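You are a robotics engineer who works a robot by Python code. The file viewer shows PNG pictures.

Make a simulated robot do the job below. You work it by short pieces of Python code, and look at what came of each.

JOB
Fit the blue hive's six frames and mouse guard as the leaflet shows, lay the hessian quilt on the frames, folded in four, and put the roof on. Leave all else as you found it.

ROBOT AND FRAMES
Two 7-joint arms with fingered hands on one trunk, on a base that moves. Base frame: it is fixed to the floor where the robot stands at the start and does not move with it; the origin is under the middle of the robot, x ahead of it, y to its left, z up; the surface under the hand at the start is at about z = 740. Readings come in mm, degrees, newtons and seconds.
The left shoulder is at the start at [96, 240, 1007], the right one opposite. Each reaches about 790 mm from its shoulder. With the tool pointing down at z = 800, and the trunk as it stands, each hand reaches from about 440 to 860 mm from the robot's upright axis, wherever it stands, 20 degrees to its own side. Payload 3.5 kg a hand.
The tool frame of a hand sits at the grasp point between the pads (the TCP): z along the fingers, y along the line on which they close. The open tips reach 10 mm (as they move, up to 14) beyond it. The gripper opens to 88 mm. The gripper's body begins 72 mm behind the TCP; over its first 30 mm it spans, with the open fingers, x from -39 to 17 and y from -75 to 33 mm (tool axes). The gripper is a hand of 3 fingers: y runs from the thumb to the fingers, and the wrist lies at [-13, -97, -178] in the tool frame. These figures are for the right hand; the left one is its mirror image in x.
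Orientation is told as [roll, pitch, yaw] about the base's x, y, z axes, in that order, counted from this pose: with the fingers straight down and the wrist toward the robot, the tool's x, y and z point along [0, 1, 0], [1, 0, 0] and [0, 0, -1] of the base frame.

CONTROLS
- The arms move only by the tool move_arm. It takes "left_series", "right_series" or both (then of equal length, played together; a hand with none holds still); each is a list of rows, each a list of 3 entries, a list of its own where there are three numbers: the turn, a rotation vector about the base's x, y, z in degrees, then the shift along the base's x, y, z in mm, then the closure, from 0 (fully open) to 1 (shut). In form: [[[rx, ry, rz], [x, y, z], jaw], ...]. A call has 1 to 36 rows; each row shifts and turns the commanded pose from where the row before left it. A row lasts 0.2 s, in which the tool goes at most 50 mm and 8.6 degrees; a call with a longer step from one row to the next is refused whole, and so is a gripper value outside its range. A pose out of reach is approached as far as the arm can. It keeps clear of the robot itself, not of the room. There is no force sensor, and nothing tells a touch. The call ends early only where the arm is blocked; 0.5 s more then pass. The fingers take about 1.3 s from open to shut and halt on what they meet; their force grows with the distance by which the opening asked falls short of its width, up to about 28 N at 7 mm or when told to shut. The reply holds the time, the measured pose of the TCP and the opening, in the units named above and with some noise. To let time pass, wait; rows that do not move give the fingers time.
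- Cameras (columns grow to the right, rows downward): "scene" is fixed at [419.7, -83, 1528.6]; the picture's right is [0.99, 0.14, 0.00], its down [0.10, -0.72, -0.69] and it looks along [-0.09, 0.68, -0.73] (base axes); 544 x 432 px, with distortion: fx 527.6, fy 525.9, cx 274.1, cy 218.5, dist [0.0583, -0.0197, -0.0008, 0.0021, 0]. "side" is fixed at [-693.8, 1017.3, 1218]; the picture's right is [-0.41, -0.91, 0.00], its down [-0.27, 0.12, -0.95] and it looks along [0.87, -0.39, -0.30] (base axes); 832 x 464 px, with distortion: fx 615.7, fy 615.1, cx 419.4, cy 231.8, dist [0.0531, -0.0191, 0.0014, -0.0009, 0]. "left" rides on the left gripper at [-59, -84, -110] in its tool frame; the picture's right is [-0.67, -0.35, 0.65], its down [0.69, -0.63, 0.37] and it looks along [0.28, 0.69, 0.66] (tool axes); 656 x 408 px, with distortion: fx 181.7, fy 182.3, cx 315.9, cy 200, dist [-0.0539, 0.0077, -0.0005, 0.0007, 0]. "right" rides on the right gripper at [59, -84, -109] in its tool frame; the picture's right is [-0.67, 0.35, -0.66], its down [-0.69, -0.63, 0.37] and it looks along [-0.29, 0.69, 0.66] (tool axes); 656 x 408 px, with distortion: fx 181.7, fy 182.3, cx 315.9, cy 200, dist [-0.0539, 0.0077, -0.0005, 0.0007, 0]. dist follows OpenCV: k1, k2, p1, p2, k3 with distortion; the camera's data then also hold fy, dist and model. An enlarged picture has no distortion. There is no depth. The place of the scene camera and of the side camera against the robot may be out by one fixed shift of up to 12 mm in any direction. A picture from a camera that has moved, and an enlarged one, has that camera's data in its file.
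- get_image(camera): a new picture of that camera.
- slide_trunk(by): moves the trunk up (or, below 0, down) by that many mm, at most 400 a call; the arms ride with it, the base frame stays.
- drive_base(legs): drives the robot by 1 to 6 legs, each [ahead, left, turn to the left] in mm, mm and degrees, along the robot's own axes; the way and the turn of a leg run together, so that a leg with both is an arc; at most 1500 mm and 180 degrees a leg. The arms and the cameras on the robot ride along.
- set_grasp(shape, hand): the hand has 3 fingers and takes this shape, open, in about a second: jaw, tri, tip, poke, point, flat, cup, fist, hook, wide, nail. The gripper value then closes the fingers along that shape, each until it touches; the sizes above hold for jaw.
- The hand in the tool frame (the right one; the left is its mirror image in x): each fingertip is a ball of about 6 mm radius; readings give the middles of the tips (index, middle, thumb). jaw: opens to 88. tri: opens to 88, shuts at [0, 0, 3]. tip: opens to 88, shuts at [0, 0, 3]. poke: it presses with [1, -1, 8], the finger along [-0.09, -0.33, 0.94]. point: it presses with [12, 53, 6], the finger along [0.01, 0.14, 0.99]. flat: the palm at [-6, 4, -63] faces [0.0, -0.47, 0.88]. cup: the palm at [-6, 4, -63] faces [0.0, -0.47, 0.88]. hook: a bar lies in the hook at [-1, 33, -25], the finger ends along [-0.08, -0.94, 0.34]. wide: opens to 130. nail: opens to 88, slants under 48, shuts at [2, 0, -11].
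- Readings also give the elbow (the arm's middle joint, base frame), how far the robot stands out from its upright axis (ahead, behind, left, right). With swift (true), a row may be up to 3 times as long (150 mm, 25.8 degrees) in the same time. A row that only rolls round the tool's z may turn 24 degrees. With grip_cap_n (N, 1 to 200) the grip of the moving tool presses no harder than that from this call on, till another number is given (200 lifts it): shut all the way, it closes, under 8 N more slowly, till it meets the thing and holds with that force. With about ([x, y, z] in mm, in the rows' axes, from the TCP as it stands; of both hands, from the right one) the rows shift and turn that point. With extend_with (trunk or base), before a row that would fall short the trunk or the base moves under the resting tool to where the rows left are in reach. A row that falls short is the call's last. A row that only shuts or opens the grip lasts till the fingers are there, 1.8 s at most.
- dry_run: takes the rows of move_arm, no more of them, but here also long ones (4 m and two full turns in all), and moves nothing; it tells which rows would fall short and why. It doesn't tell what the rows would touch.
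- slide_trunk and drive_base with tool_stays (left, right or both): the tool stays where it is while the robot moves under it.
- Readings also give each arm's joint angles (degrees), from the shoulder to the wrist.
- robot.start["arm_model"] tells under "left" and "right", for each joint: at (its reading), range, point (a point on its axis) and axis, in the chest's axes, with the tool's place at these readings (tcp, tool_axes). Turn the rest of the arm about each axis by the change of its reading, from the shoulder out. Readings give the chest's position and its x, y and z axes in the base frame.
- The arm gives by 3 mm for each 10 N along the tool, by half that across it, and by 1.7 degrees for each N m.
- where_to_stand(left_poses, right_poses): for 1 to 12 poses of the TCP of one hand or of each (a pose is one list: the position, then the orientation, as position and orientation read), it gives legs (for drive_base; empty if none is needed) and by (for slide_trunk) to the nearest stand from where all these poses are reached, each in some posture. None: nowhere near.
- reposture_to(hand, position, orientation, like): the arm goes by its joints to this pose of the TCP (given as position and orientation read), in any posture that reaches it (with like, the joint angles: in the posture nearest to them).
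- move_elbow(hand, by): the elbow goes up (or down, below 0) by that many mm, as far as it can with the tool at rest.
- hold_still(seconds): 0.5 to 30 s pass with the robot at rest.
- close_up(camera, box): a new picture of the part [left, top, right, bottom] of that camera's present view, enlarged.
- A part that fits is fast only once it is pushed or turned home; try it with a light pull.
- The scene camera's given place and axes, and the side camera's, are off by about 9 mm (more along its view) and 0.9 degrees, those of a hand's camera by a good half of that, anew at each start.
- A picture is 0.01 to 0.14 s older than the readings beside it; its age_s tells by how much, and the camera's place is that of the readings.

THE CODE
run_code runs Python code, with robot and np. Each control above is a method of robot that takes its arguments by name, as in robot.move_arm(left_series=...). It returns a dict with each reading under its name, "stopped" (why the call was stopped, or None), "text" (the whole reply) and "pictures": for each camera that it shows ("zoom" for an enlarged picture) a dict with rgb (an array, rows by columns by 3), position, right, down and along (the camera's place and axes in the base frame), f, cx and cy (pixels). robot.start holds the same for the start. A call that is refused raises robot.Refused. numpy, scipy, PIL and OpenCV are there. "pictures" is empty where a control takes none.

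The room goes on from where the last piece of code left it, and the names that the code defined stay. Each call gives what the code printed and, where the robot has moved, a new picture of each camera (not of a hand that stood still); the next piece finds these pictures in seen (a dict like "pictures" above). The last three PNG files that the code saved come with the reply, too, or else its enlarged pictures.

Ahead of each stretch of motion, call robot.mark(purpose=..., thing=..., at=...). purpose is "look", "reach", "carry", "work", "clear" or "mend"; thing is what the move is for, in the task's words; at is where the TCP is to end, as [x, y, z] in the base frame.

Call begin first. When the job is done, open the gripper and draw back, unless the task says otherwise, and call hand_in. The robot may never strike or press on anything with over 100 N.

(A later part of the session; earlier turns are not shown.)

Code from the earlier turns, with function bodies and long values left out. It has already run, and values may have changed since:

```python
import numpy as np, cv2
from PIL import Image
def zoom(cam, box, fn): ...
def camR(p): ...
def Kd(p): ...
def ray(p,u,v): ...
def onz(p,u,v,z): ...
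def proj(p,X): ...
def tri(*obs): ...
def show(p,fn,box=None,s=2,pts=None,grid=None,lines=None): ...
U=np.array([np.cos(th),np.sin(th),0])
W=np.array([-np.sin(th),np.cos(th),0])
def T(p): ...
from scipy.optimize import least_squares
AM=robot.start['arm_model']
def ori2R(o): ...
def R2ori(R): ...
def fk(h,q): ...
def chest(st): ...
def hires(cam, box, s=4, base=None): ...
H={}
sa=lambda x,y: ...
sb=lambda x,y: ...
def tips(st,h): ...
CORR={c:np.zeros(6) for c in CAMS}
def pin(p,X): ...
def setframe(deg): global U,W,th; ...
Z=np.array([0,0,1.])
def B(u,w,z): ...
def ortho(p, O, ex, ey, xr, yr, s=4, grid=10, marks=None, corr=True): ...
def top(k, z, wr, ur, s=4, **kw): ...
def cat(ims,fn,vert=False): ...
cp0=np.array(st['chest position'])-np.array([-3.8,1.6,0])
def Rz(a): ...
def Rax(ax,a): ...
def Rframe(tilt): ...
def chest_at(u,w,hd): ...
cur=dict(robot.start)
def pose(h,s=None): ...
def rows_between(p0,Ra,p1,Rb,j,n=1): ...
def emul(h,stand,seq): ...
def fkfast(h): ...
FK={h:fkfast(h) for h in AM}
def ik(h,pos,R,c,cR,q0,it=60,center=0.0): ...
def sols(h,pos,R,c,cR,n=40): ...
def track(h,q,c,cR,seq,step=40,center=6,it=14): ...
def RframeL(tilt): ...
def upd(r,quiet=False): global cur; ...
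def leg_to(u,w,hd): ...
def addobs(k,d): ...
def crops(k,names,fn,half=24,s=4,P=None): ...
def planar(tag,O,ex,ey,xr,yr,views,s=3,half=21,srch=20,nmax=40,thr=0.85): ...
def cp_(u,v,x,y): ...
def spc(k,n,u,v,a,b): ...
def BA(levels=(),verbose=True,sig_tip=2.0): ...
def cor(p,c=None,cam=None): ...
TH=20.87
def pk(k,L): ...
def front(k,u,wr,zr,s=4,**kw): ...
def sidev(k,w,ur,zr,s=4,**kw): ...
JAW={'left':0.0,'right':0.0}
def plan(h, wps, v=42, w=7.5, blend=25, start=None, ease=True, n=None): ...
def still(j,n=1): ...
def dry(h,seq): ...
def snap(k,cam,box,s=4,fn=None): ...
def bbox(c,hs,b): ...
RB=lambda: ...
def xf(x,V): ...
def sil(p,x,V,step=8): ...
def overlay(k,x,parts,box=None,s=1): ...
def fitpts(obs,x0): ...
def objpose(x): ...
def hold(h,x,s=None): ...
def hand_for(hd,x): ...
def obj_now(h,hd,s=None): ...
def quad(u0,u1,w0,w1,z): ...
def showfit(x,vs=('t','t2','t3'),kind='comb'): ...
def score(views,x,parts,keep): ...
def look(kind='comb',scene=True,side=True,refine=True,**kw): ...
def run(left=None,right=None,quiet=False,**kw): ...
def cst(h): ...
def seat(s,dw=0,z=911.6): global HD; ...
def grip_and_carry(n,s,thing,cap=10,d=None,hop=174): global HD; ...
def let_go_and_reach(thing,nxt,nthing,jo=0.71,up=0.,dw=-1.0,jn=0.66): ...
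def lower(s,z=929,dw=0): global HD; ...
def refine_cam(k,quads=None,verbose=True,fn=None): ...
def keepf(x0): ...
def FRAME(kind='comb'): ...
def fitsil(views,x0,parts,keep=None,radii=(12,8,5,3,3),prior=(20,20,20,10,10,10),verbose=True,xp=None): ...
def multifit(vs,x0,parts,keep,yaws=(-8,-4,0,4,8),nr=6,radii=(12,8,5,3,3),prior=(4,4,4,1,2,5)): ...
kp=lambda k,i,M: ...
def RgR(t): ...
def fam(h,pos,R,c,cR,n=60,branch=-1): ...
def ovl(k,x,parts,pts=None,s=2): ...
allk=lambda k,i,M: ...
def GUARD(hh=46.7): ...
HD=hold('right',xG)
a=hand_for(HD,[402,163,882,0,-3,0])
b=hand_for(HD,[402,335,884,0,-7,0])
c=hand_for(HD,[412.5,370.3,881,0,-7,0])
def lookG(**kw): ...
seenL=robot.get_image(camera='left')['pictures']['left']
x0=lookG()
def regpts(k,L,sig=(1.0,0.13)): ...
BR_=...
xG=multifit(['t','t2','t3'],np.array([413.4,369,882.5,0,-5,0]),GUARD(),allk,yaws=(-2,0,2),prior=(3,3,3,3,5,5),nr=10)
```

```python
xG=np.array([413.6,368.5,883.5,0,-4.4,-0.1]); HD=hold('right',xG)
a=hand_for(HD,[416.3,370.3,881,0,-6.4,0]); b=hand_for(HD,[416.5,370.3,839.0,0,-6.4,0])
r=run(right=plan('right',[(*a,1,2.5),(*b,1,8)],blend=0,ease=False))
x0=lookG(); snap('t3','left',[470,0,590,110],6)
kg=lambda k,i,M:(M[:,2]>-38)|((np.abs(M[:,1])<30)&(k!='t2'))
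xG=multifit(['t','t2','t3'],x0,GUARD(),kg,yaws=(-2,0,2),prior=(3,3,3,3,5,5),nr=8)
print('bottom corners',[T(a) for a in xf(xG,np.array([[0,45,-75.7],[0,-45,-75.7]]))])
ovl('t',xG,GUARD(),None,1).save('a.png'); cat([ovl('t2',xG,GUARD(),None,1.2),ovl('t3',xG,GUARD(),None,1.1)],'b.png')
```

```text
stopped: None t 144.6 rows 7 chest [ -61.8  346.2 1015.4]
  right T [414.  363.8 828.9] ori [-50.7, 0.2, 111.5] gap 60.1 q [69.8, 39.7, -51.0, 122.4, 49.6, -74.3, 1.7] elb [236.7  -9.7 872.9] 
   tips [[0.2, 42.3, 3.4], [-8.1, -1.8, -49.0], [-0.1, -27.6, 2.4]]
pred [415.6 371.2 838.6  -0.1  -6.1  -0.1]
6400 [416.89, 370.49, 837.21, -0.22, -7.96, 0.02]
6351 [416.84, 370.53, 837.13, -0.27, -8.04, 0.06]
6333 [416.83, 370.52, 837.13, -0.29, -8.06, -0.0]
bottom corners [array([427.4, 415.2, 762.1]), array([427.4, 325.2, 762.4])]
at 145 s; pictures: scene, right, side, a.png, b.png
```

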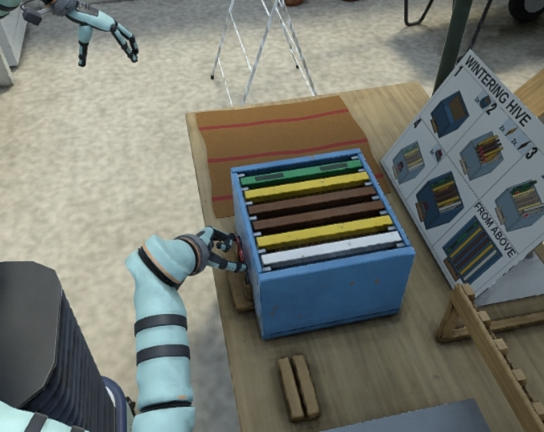

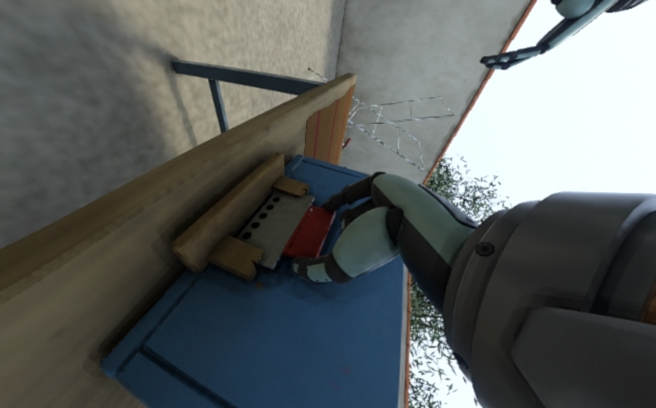

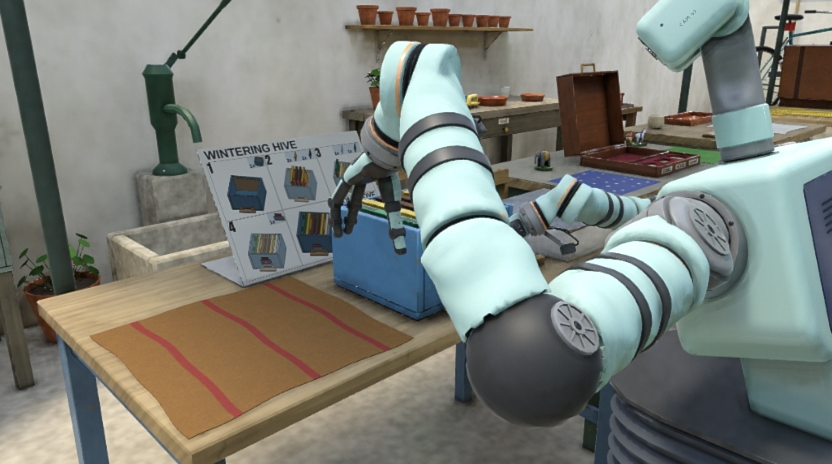

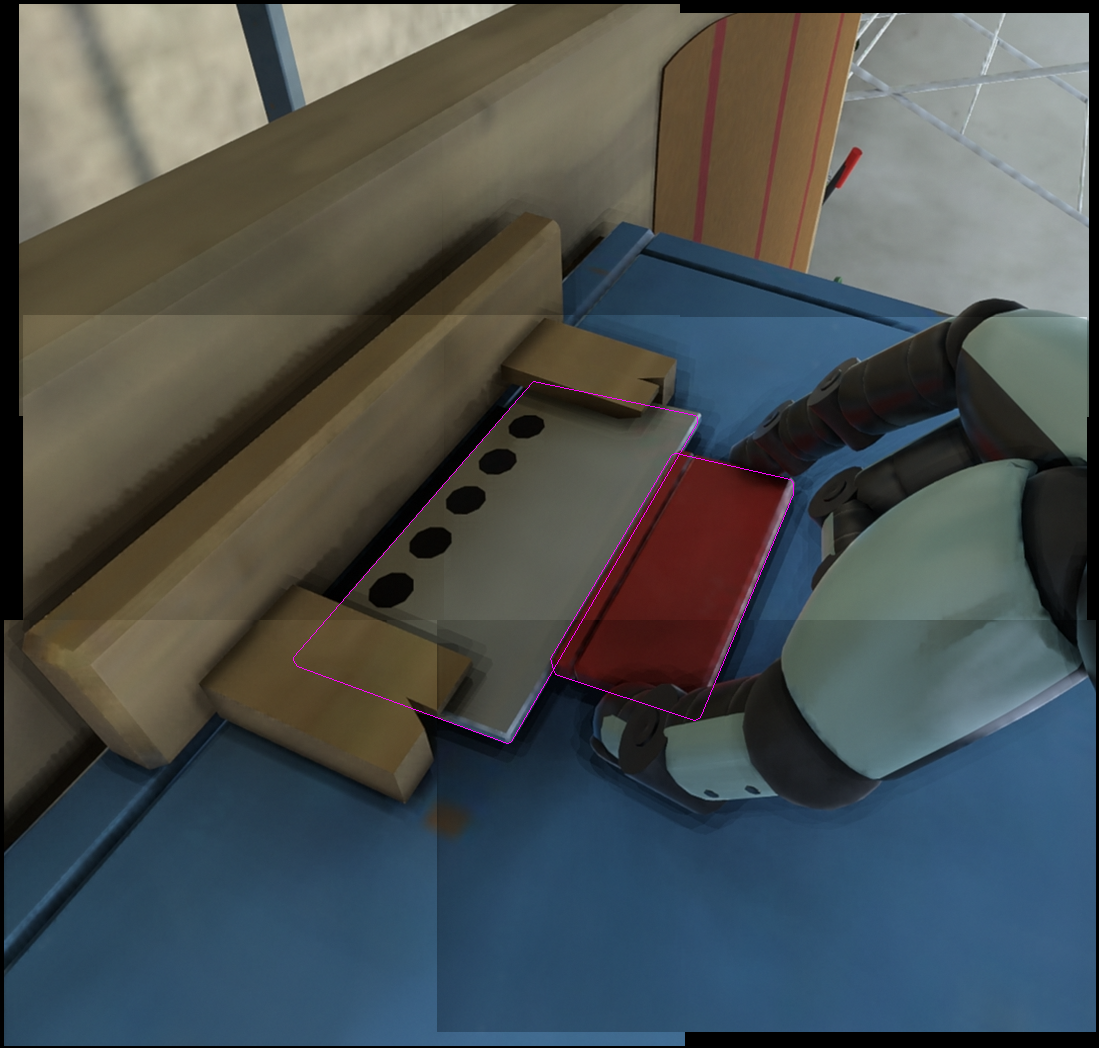

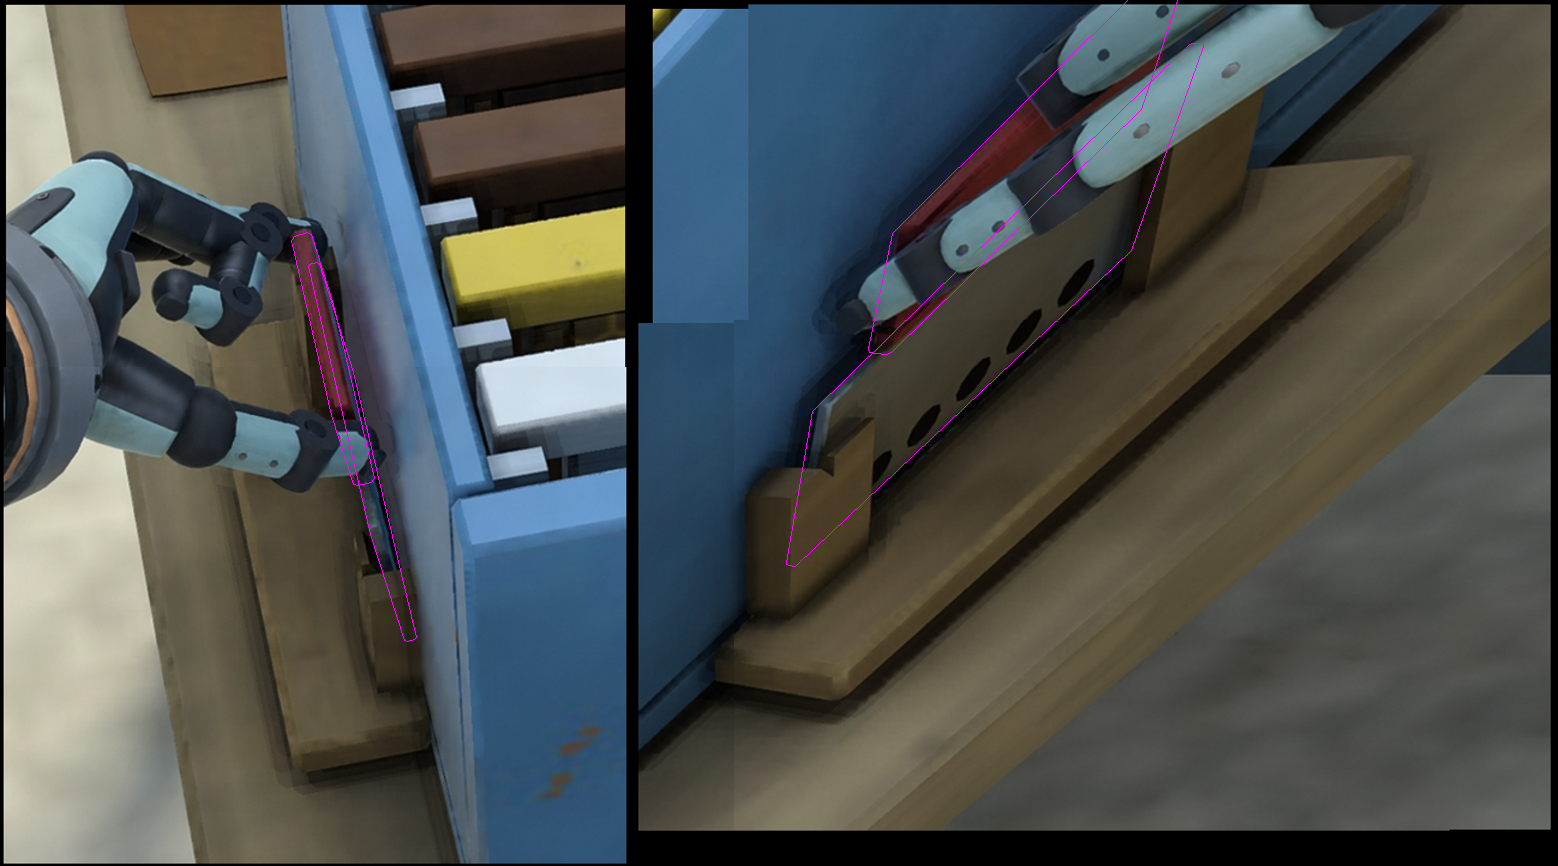

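```python
snap('g1','scene',[195,205,275,325],6)
snap('g2','side',[250,130,480,300],4)
snap('g3','right',[150,80,480,350],3)
Image.fromarray(H['g1']['rgb']).save('a.png'); Image.fromarray(H['g2']['rgb']).save('b.png'); Image.fromarray(H['g3']['rgb']).save('c.png')
print(cur['text'])
```

```text
time: 0.0
left_position: [363.2, 428.3, 1006.4]
left_orientation: [-0.1, 0.0, 0.1]
left_finger_gap: 88.0
left_shape: jaw
left_fingertips: [[-6.2, 49.7, 1.8], [8.8, 49.6, 2.6], [0.1, -49.8, 0.1]]
left_joint angles: [-25.9, 82.0, 85.0, 126.7, 134.1, -111.3, 62.4]
left_elbow: [53.7, 539.3, 1014.9]
right_position: [397.6, 77.8, 1006.6]
right_orientation: [0.0, 0.1, 0.0]
right_finger_gap: 87.5
right_shape: jaw
right_fingertips: [[5.1, 49.8, 1.9], [-8.3, 49.8, 3.1], [0.3, -50.8, 2.0]]
right_joint angles: [153.9, 35.3, -86.9, 112.9, -113.0, 99.4, -101.1]
right_elbow: [329.9, -214.5, 1254.1]
trunk travel left (down, up): [-104.0, 350.0]
robot x, y, heading: [-3.8, 1.6, -0.1]
stands out: [461.0, 241.0, 608.0, 292.0]
chest position: [68.5, 2.2, 1013.9]
chest axes: [[0.9477, -0.0006, -0.3191], [0.0, 1.0, -0.0019], [0.3191, 0.0018, 0.9477]]
at 145 s; pictures: a.png, b.png, c.png
```

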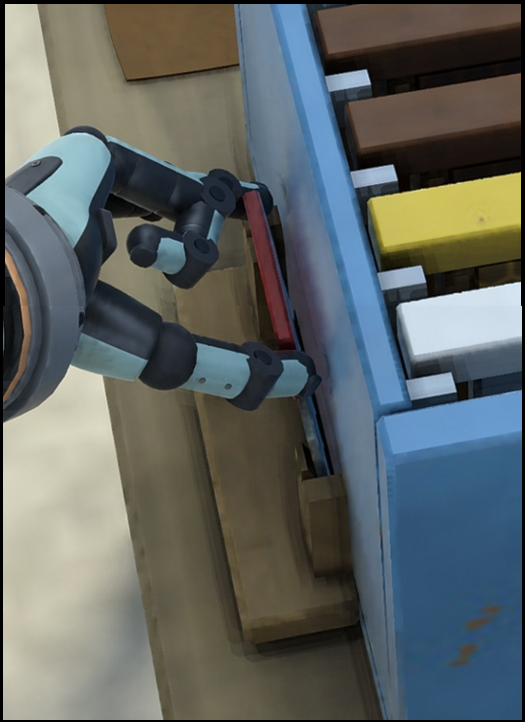

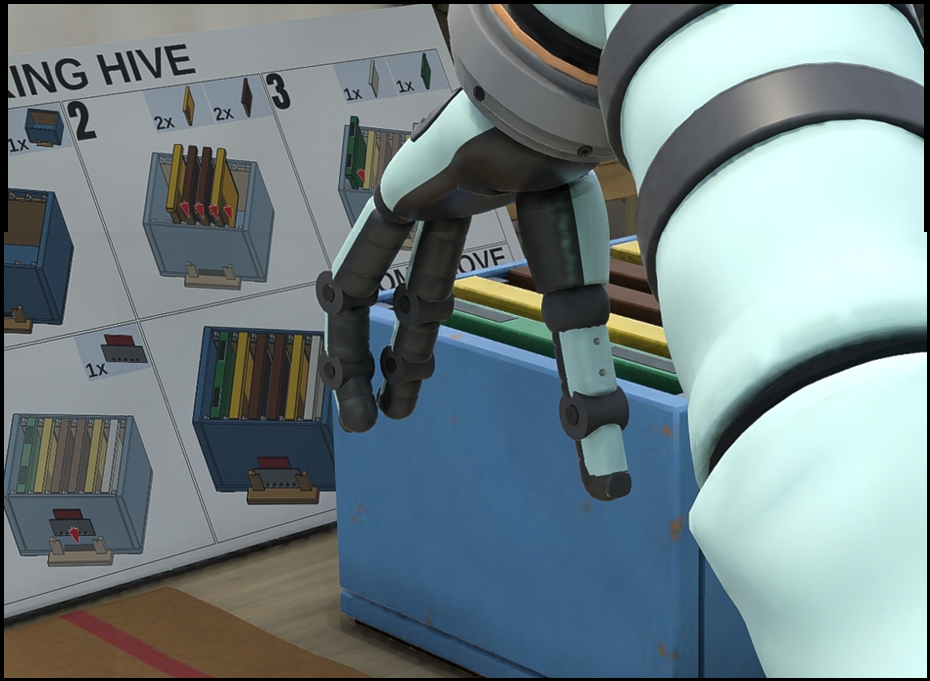

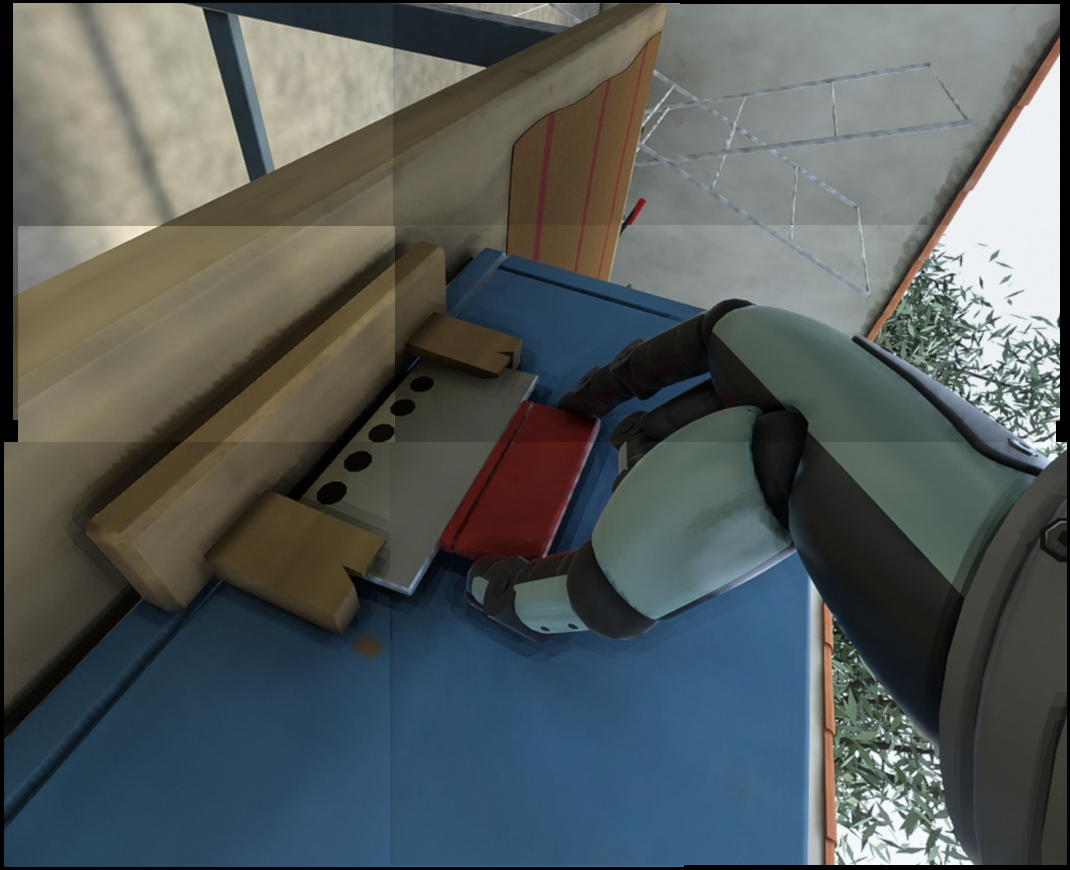

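```python
p,R=cst('right'); print(T(p),T(pose('right')[0]))
tg=p+2.0*U-4.0*Z
robot.mark(purpose='work',thing='mouse guard',at=tg.tolist())
rows=[[[0,0,0],(1.0*U-2*Z).tolist(),1.0],[[0,0,0],(1.0*U-2*Z).tolist(),1.0]]
r=run(right=rows,grip_cap_n=7)
print(T(pose('right')[0]),tips(cur,'right'))
snap('g3','right',[200,150,400,310],4)
snap('g1','scene',[195,205,275,325],6)
Image.fromarray(H['g1']['rgb']).save('a.png'); Image.fromarray(H['g3']['rgb']).save('c.png')
```

```text
[414.9 362.7 829.1] [414.  363.8 828.9]
stopped: None t 145.2 rows 2 chest [ -61.8  346.2 1015.4]
  right T [416.3 362.4 825.5] ori [-50.7, 0.2, 111.5] gap 60.1 q [69.5, 39.7, -51.2, 122.0, 49.2, -73.5, 1.2] elb [240.9  -6.5 871.9] 
   tips [[0.2, 42.3, 3.4], [-8.1, -1.8, -49.0], [-0.1, -27.6, 2.4]]
[416.3 362.4 825.5] [[246.7 527.2 823. ]
 [230.  473.3 862.8]
 [271.8 461.9 824.2]]
at 145 s; pictures: scene, right, side, a.png, c.png
```

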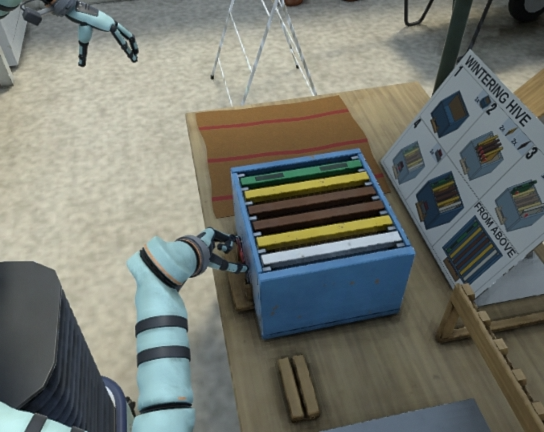

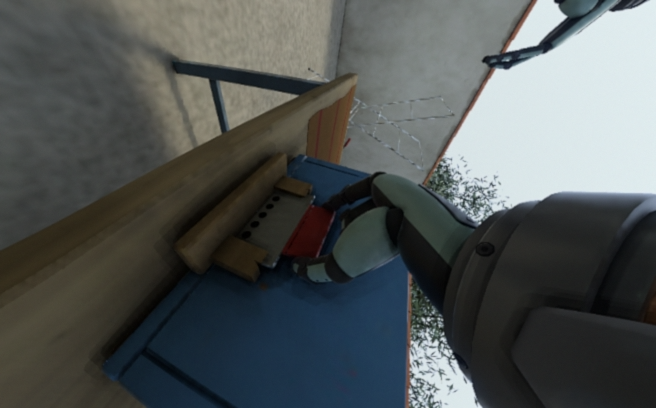

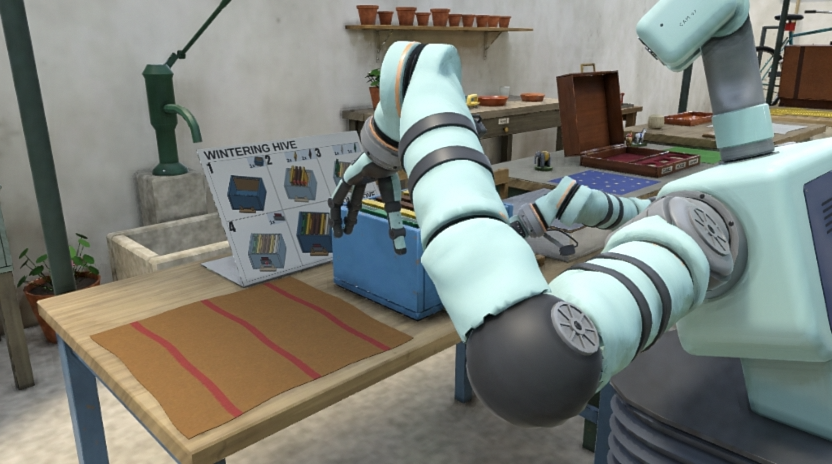

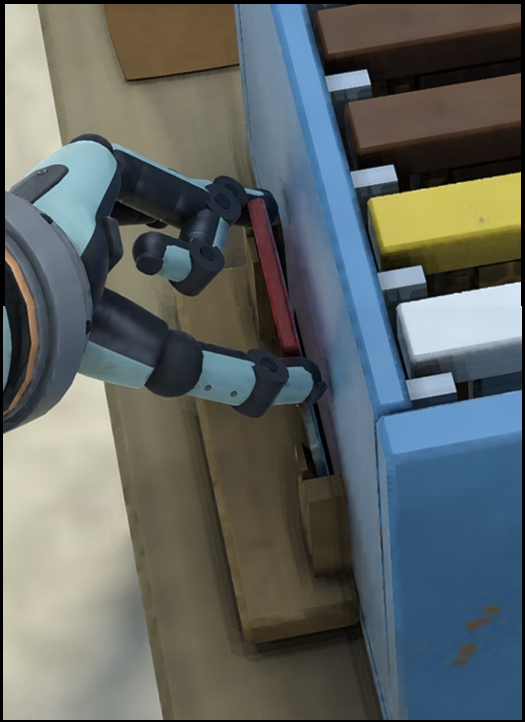

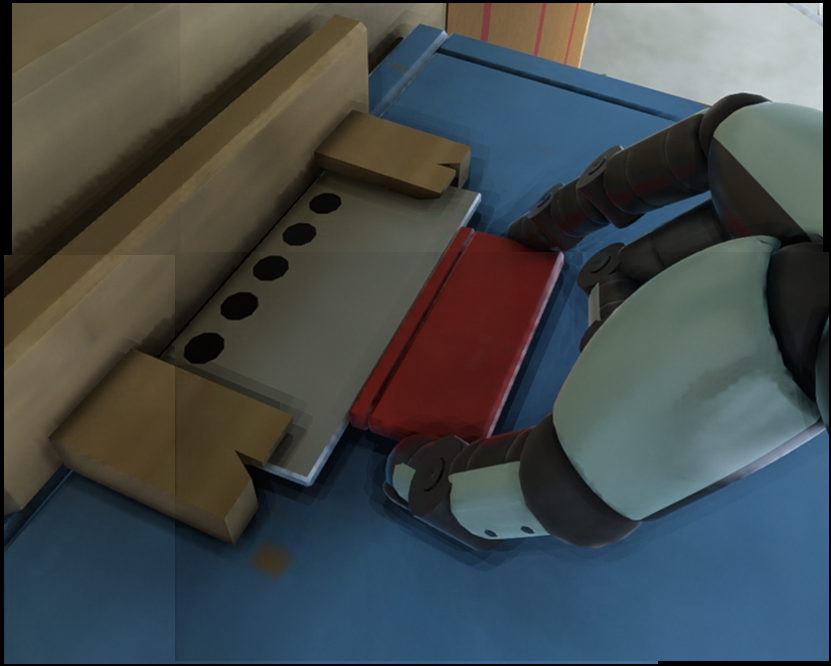

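```python
p,R=cst('right')
tg=p-75*U+45*Z+3*W
robot.mark(purpose='clear',thing='mouse guard',at=tg.tolist())
JAW['right']=0.0
rows=still(0.0,1)+plan('right',[(p-14*U+6*Z+3*W,R,0.0,14),(tg,Rax(W,10)@R,0.0,35)],start=(p,R),blend=8)
print(len(rows))
r=run(right=rows)
snap('g3','right',[200,130,400,290],4)
snap('g1','scene',[195,205,275,325],6)
Image.fromarray(H['g1']['rgb']).save('a.png'); Image.fromarray(H['g3']['rgb']).save('c.png')
```

```text
6
stopped: None t 151.8 rows 6 chest [ -61.9  346.3 1015.4]
  right T [341.6 366.6 869.9] ori [-41.0, 0.0, 111.6] gap 81.7 q [77.4, 39.9, -48.8, 133.2, 69.3, -92.6, 20.6] elb [256.   -0.2 909.4] 
   tips [[0.4, 49.5, 2.0], [-7.5, -3.3, -39.6], [-0.1, -50.6, 1.1]]
at 155 s; pictures: scene, right, side, a.png, c.png
```

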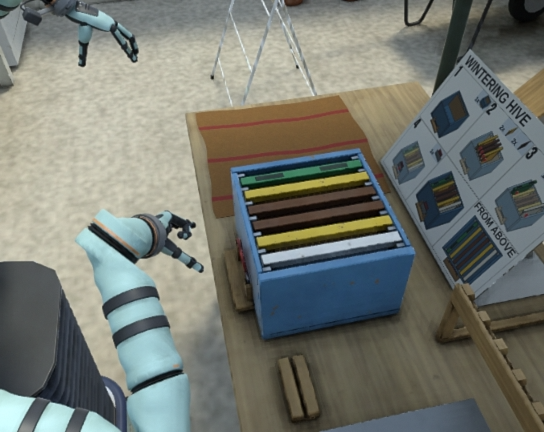

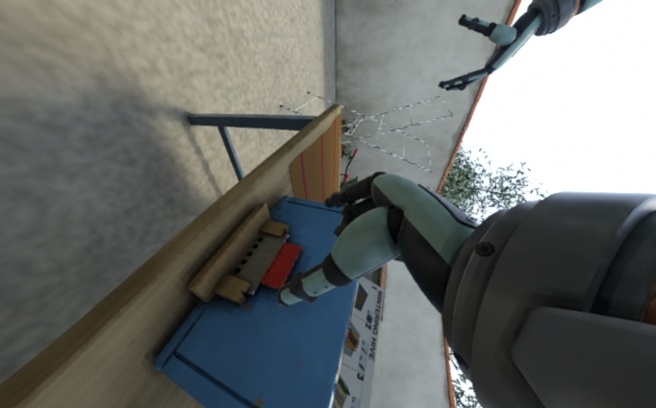

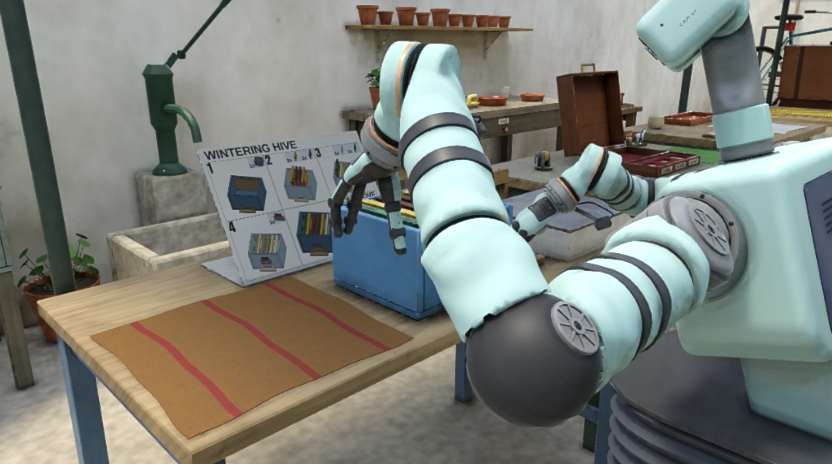

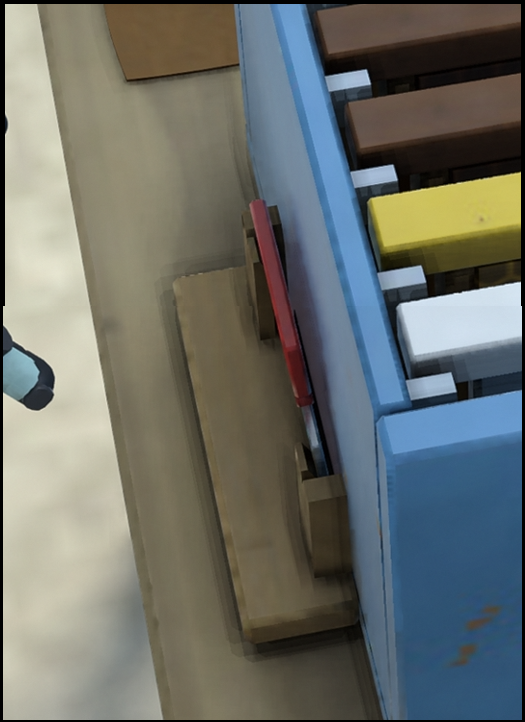

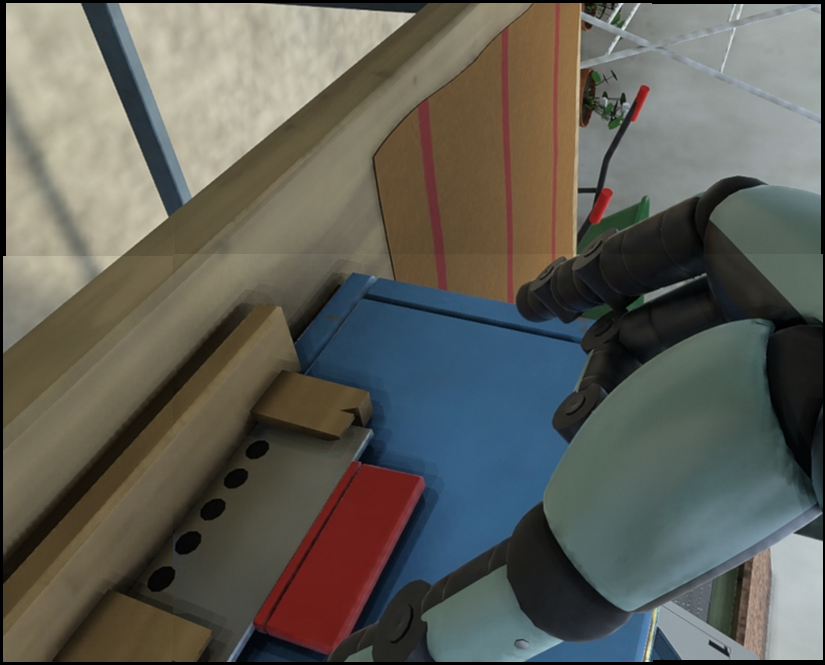

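```python
snap('g4','right',[190,190,330,320],6)
Image.fromarray(H['g4']['rgb']).save('a.png')
snap('qs','side',[70,260,440,455],4)
snap('qc','scene',[180,80,400,230],5)
a=top('qs',743,(510,970),(350,820),2,grid=50); b=top('qc',743,(510,970),(350,820),2,grid=50)
cat([a,b],'b.png')
```

```text
at 166 s; pictures: a.png, b.png
```

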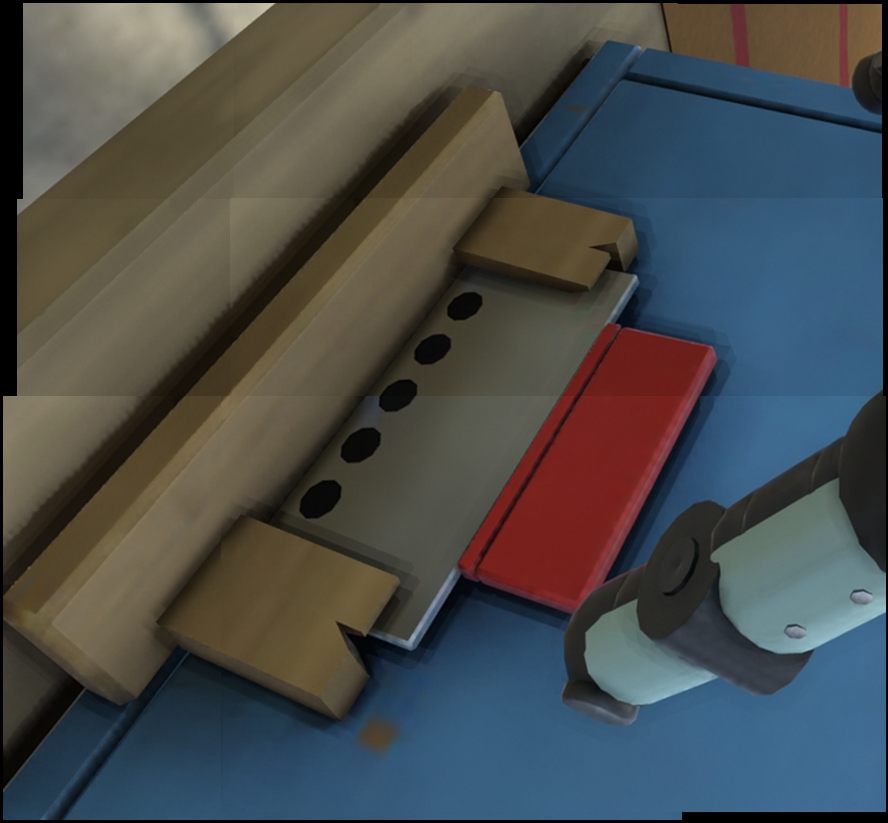

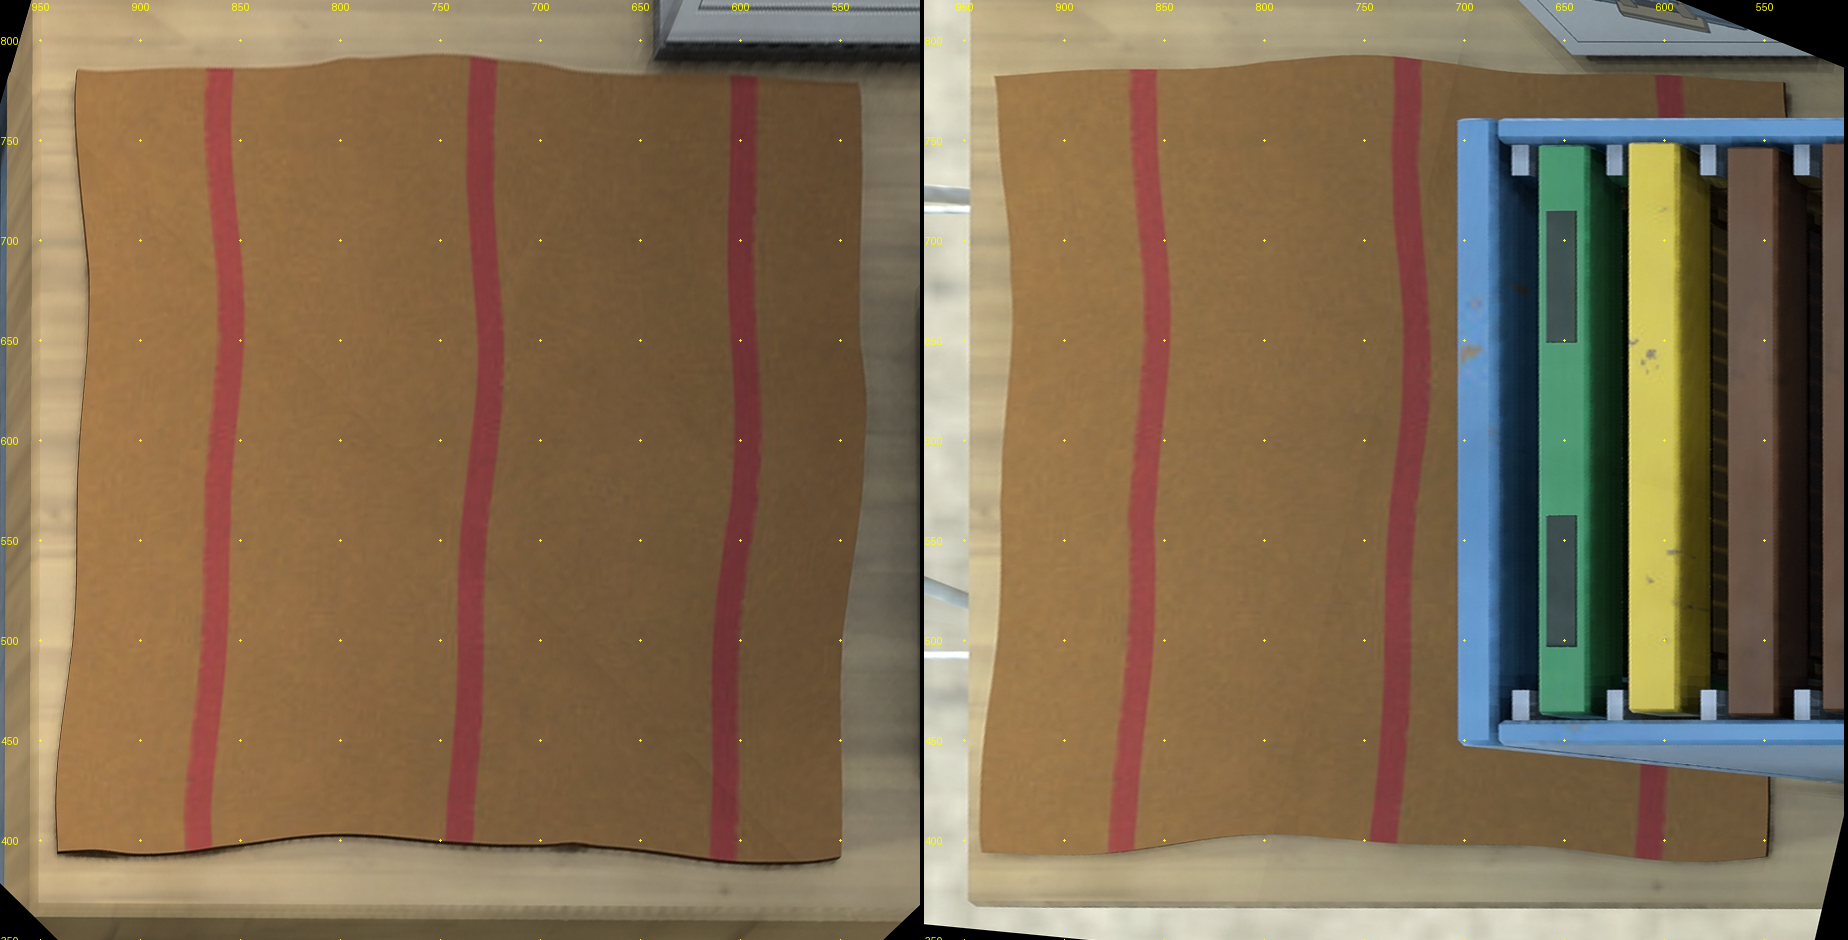

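```python
for h in JAW: print(h,np.array(AM[h]['range']).tolist())
R0=ori2R([0,0,TH])
def boxd(P,lo,hi):
    P=np.atleast_2d(P); d=np.maximum(np.maximum(np.array(lo)-P,P-np.array(hi)),0); return np.linalg.norm(d,axis=1).min()
HIVE=((427.5,236.5,742),(674.5,504,913))
def armclear(h,q,c,cR):
    p,R,pts,ax=FK[h](np.array(q,float)); pts=pts@cR.T+c; p=cR@p+c
    s=np.linspace(0,1,20)[:,None]
    fa=np.array([T(x) for x in pts[3]+(pts[5]-pts[3])*s]); 
    R=cR@R; sx=1 if h=='right' else -1
    hb=p+R@np.array([-11*sx,-21,-87]); hd=np.array([T(x) for x in pts[5]+(hb-pts[5])*s])
    return boxd(fa,*HIVE),boxd(hd,*HIVE),T(pts[3]),T(pts[5])
print(cp0, cur['right_joint angles'],cur['left_joint angles'])
def show_track(h,q,c,cR,seq,names=None):
    lg=track(h,q,c,cR,seq)
    for i,(qq,e,el,mg) in enumerate(lg):
        a=armclear(h,qq,c,cR)
        print('  ',h[0],i,np.round(qq).astype(int).tolist(),'e%.1f'%e,'mg%d(J%d)'%(mg.min(),mg.argmin()+1),'hive fa%d hd%d'%a[:2],'elb',np.round(a[2]).astype(int).tolist())
    return lg
RR=Rax(U,-12)@R0
print(T(RR@np.array([0,0,-100])))
for (bu,bw,dz) in [(-30,760,0),(-30,760,-80),(-60,800,-50),(0,800,0),(-80,760,-100)]:
    c,cR=chest_at(bu,bw,0); c=c+dz*Z
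    print('base',bu,bw,dz)
    # carry the present hand poses along with the base
    c0,cR0_=chest(cur)
    seqR=[(B(bu+520,bw-170,930+dz),R0),(B(585,572,800),RR),(B(585,572,750),RR),(B(600,572,960),RR),(B(470,572,765),Rax(W,-20)@RR)]
    seqL=[(B(bu+520,bw+170,930+dz),R0),(B(589,898,800),R0),(B(589,898,750),R0),(B(600,898,960),R0),(B(470,898,765),Rax(W,-20)@R0)]
    show_track('right',cur['right_joint angles'],c,cR,seqR)
    show_track('left',cur['left_joint angles'],c,cR,seqL)
```

```text
left [[-66.0, 170.0], [-23.0, 147.0], [-147.0, 147.0], [2.0, 144.0], [-164.0, 164.0], [-164.0, 164.0], [-172.0, 172.0]]
right [[-66.0, 170.0], [-23.0, 147.0], [-147.0, 147.0], [2.0, 144.0], [-164.0, 164.0], [-164.0, 164.0], [-172.0, 172.0]]
[  72.3    0.6 1013.9] [77.4, 39.9, -48.8, 133.2, 69.3, -92.6, 20.6] [-26.5, 82.0, 85.3, 126.5, 133.9, -110.8, 62.0]
[ 0.  20.8 97.8]
base -30 760 0
   r 0 [100, 76, -60, 128, 103, -105, 110] e0.0 mg15(J4) hive fa194 hd128 elb [304, 306, 1074]
   r 1 [91, 61, -72, 107, 78, -97, 97] e0.0 mg36(J4) hive fa73 hd75 elb [347, 348, 1004]
   r 2 [85, 58, -73, 105, 70, -93, 97] e0.0 mg38(J4) hive fa31 hd75 elb [347, 351, 975]
   r 3 [110, 64, -69, 100, 101, -107, 90] e0.0 mg44(J4) hive fa194 hd154 elb [346, 360, 1092]
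   r 4 [77, 65, -81, 140, 52, -121, 135] e0.0 mg4(J4) hive fa110 hd75 elb [314, 316, 958]
   l 0 [-28, 143, 59, 120, 102, -67, 97] e0.0 mg4(J2) hive fa481 hd449 elb [238, 1171, 1190]
   l 1 [-64, 145, 75, 108, 71, -50, 96] e58.1 mg2(J1) hive fa476 hd452 elb [289, 1182, 1097]
   l 2 [-64, 145, 67, 109, 60, -43, 102] e77.1 mg2(J1) hive fa487 hd465 elb [288, 1184, 1093]
   l 3 [-48, 145, 80, 92, 102, -72, 85] e80.7 mg2(J2) hive fa528 hd500 elb [276, 1168, 1147]
   l 4 [-64, 145, 62, 135, 36, -75, 142] e57.9 mg2(J1) hive fa463 hd437 elb [288, 1185, 1091]
base -30 760 -80
   r 0 [100, 76, -60, 128, 103, -105, 110] e0.0 mg15(J4) hive fa120 hd78 elb [304, 306, 994]
   r 1 [100, 64, -69, 107, 90, -103, 95] e0.0 mg36(J4) hive fa59 hd75 elb [346, 347, 967]
   r 2 [95, 63, -72, 108, 82, -99, 96] e0.0 mg36(J4) hive fa19 hd75 elb [347, 347, 944]
   r 3 [122, 63, -71, 92, 111, -112, 86] e0.0 mg48(J1) hive fa167 hd154 elb [339, 375, 1056]
   r 4 [36, -4, -7, 142, 19, -128, 41] e2.5 mg2(J4) hive fa141 hd76 elb [194, 567, 643]
   l 0 [-28, 143, 59, 120, 102, -67, 97] e0.0 mg4(J2) hive fa454 hd437 elb [238, 1171, 1110]
   l 1 [-64, 145, 88, 105, 85, -64, 90] e40.0 mg2(J1) hive fa456 hd438 elb [289, 1180, 1022]
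   l 2 [-64, 145, 79, 107, 76, -55, 93] e49.5 mg2(J1) hive fa462 hd446 elb [289, 1181, 1019]
   l 3 [-37, 145, 76, 89, 113, -74, 79] e70.4 mg2(J2) hive fa524 hd492 elb [259, 1161, 1097]
   l 4 [-64, 145, 78, 137, 57, -90, 137] e44.7 mg2(J1) hive fa430 hd411 elb [289, 1181, 1018]
base -60 800 -50
   r 0 [100, 76, -60, 128, 103, -105, 110] e0.0 mg15(J4) hive fa164 hd127 elb [274, 346, 1024]
   r 1 [93, 65, -66, 101, 83, -95, 85] e0.0 mg42(J4) hive fa63 hd75 elb [307, 374, 974]
   r 2 [88, 63, -68, 101, 76, -90, 86] e0.0 mg43(J4) hive fa25 hd75 elb [307, 375, 949]
   r 3 [113, 65, -66, 88, 103, -107, 77] e0.0 mg55(J4) hive fa175 hd154 elb [311, 399, 1054]
   r 4 [82, 77, -74, 139, 54, -106, 122] e0.0 mg4(J4) hive fa127 hd75 elb [255, 323, 959]
   l 0 [-28, 143, 59, 120, 102, -67, 97] e0.0 mg4(J2) hive fa504 hd480 elb [208, 1211, 1140]
   l 1 [-64, 145, 82, 106, 76, -52, 91] e84.2 mg2(J1) hive fa504 hd475 elb [259, 1220, 1050]
   l 2 [-64, 145, 75, 107, 68, -45, 96] e97.4 mg2(J1) hive fa511 hd484 elb [259, 1222, 1047]
   l 3 [-42, 145, 77, 88, 105, -68, 84] e124.5 mg2(J2) hive fa568 hd542 elb [238, 1204, 1113]
   l 4 [-64, 145, 74, 131, 47, -73, 132] e105.8 mg2(J1) hive fa480 hd449 elb [259, 1222, 1046]
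base 0 800 0
   r 0 [100, 76, -60, 128, 103, -105, 110] e0.0 mg15(J4) hive fa183 hd155 elb [334, 346, 1074]
   r 1 [86, 70, -69, 116, 77, -95, 96] e0.0 mg27(J4) hive fa75 hd75 elb [345, 349, 1009]
   r 2 [81, 67, -71, 114, 68, -92, 97] e0.0 mg30(J4) hive fa33 hd75 elb [346, 353, 980]
   r 3 [107, 73, -67, 109, 102, -106, 89] e0.0 mg35(J4) hive fa194 hd154 elb [344, 361, 1091]
   r 4 [14, -16, 0, 142, 5, -91, 11] e10.9 mg2(J4) hive fa139 hd78 elb [110, 648, 713]
   l 0 [-28, 143, 59, 120, 102, -67, 97] e0.0 mg4(J2) hive fa516 hd488 elb [268, 1211, 1190]
   l 1 [-64, 145, 77, 114, 69, -54, 103] e70.2 mg2(J1) hive fa495 hd467 elb [319, 1222, 1097]
   l 2 [-64, 145, 69, 115, 59, -46, 108] e88.7 mg2(J1) hive fa507 hd480 elb [319, 1223, 1094]
   l 3 [-43, 145, 77, 101, 101, -71, 94] e84.1 mg2(J2) hive fa538 hd506 elb [299, 1205, 1160]
   l 4 [-64, 145, 65, 140, 39, -76, 143] e69.8 mg2(J1) hive fa490 hd459 elb [318, 1224, 1092]
base -80 760 -100
   r 0 [100, 76, -60, 128, 103, -105, 110] e0.0 mg15(J4) hive fa136 hd75 elb [254, 306, 974]
   r 1 [102, 59, -68, 93, 90, -100, 85] e0.0 mg50(J4) hive fa53 hd75 elb [311, 372, 949]
   r 2 [97, 58, -70, 94, 83, -96, 86] e0.0 mg49(J4) hive fa16 hd75 elb [312, 370, 926]
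   r 3 [121, 55, -68, 74, 107, -112, 75] e0.0 mg48(J1) hive fa159 hd154 elb [311, 411, 1031]
   r 4 [98, 71, -79, 135, 68, -111, 125] e0.0 mg8(J4) hive fa122 hd75 elb [271, 318, 948]
   l 0 [-28, 143, 59, 120, 102, -67, 97] e0.0 mg4(J2) hive fa456 hd437 elb [188, 1171, 1090]
   l 1 [-64, 145, 91, 92, 90, -67, 83] e89.7 mg2(J1) hive fa496 hd487 elb [238, 1179, 1004]
   l 2 [-64, 145, 81, 100, 78, -50, 85] e71.0 mg2(J1) hive fa479 hd459 elb [239, 1181, 999]
   l 3 [-40, 145, 77, 78, 112, -72, 74] e123.8 mg2(J2) hive fa559 hd537 elb [215, 1163, 1069]
   l 4 [-64, 145, 81, 127, 58, -81, 126] e97.0 mg2(J1) hive fa432 hd413 elb [239, 1181, 1000]
at 166 s; pictures: none, as the robot has not moved
```

```python
RR=Rax(U,-15)@R0
RW=ori2R([0,0,TH+90]); RWL=ori2R([0,0,TH-90])
def evalstand(bu,bw,hd,dz,verbose=False):
    c,cR=chest_at(bu,bw,hd); c=c+dz*Z
    seqR=[(B(585,575,860),RR),(B(585,575,750),RR),(B(620,575,960),RR),(B(490,575,765),RR),(B(490,600,840),R0),(B(500,735,820),RW),(B(500,735,750),RW),(B(500,735,1060),RW)]
    seqL=[(B(589,898,860),R0),(B(589,898,750),R0),(B(620,898,960),R0),(B(490,898,765),R0),(B(490,880,840),R0),(B(645,735,820),RWL),(B(645,735,750),RWL),(B(645,735,1060),RWL)]
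    out=[]
    for h,seq in (('right',seqR),('left',seqL)):
        q,e,_=ik(h,seq[0][0],seq[0][1],c,cR,[95,62,-68,105,85,-98,92],it=40,center=6)
        if verbose: lg=show_track(h,q,c,cR,seq)
        else: lg=track(h,q,c,cR,seq)
        out+=[max(l[1] for l in lg),min(l[3].min() for l in lg),min(armclear(h,l[0],c,cR)[0] for l in lg)]
    return np.round(out).astype(int).tolist()
import itertools
for bu,bw,hd,dz in itertools.product([-40,20],[820,900,980],[0,-12,-24],[0]):
    print(bu,bw,hd,dz,evalstand(bu,bw,hd,dz))
```

```text
-40 820 0 0 [16, 2, 22, 21, 17, 326]
-40 820 -12 0 [0, 2, 40, 0, 10, 326]
-40 820 -24 0 [15, 6, 53, 1, 2, 326]
-40 900 0 0 [46, 2, 50, 55, 2, 335]
-40 900 -12 0 [31, 2, 55, 4, 4, 326]
-40 900 -24 0 [32, 2, 67, 0, 8, 326]
-40 980 0 0 [89, 2, 76, 109, 6, 358]
-40 980 -12 0 [62, 2, 75, 43, 17, 333]
-40 980 -24 0 [20, 2, 85, 0, 18, 326]
20 820 0 0 [16, 2, 0, 0, 11, 326]
20 820 -12 0 [0, 2, 12, 7, 2, 326]
20 820 -24 0 [0, 2, 36, 44, 2, 326]
20 900 0 0 [74, 2, 24, 7, 2, 326]
20 900 -12 0 [37, 2, 38, 0, 10, 326]
20 900 -24 0 [27, 2, 51, 11, 2, 326]
20 980 0 0 [117, 2, 62, 54, 6, 338]
20 980 -12 0 [88, 2, 65, 0, 12, 326]
20 980 -24 0 [65, 2, 71, 2, 2, 326]
at 166 s; pictures: none, as the robot has not moved
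```

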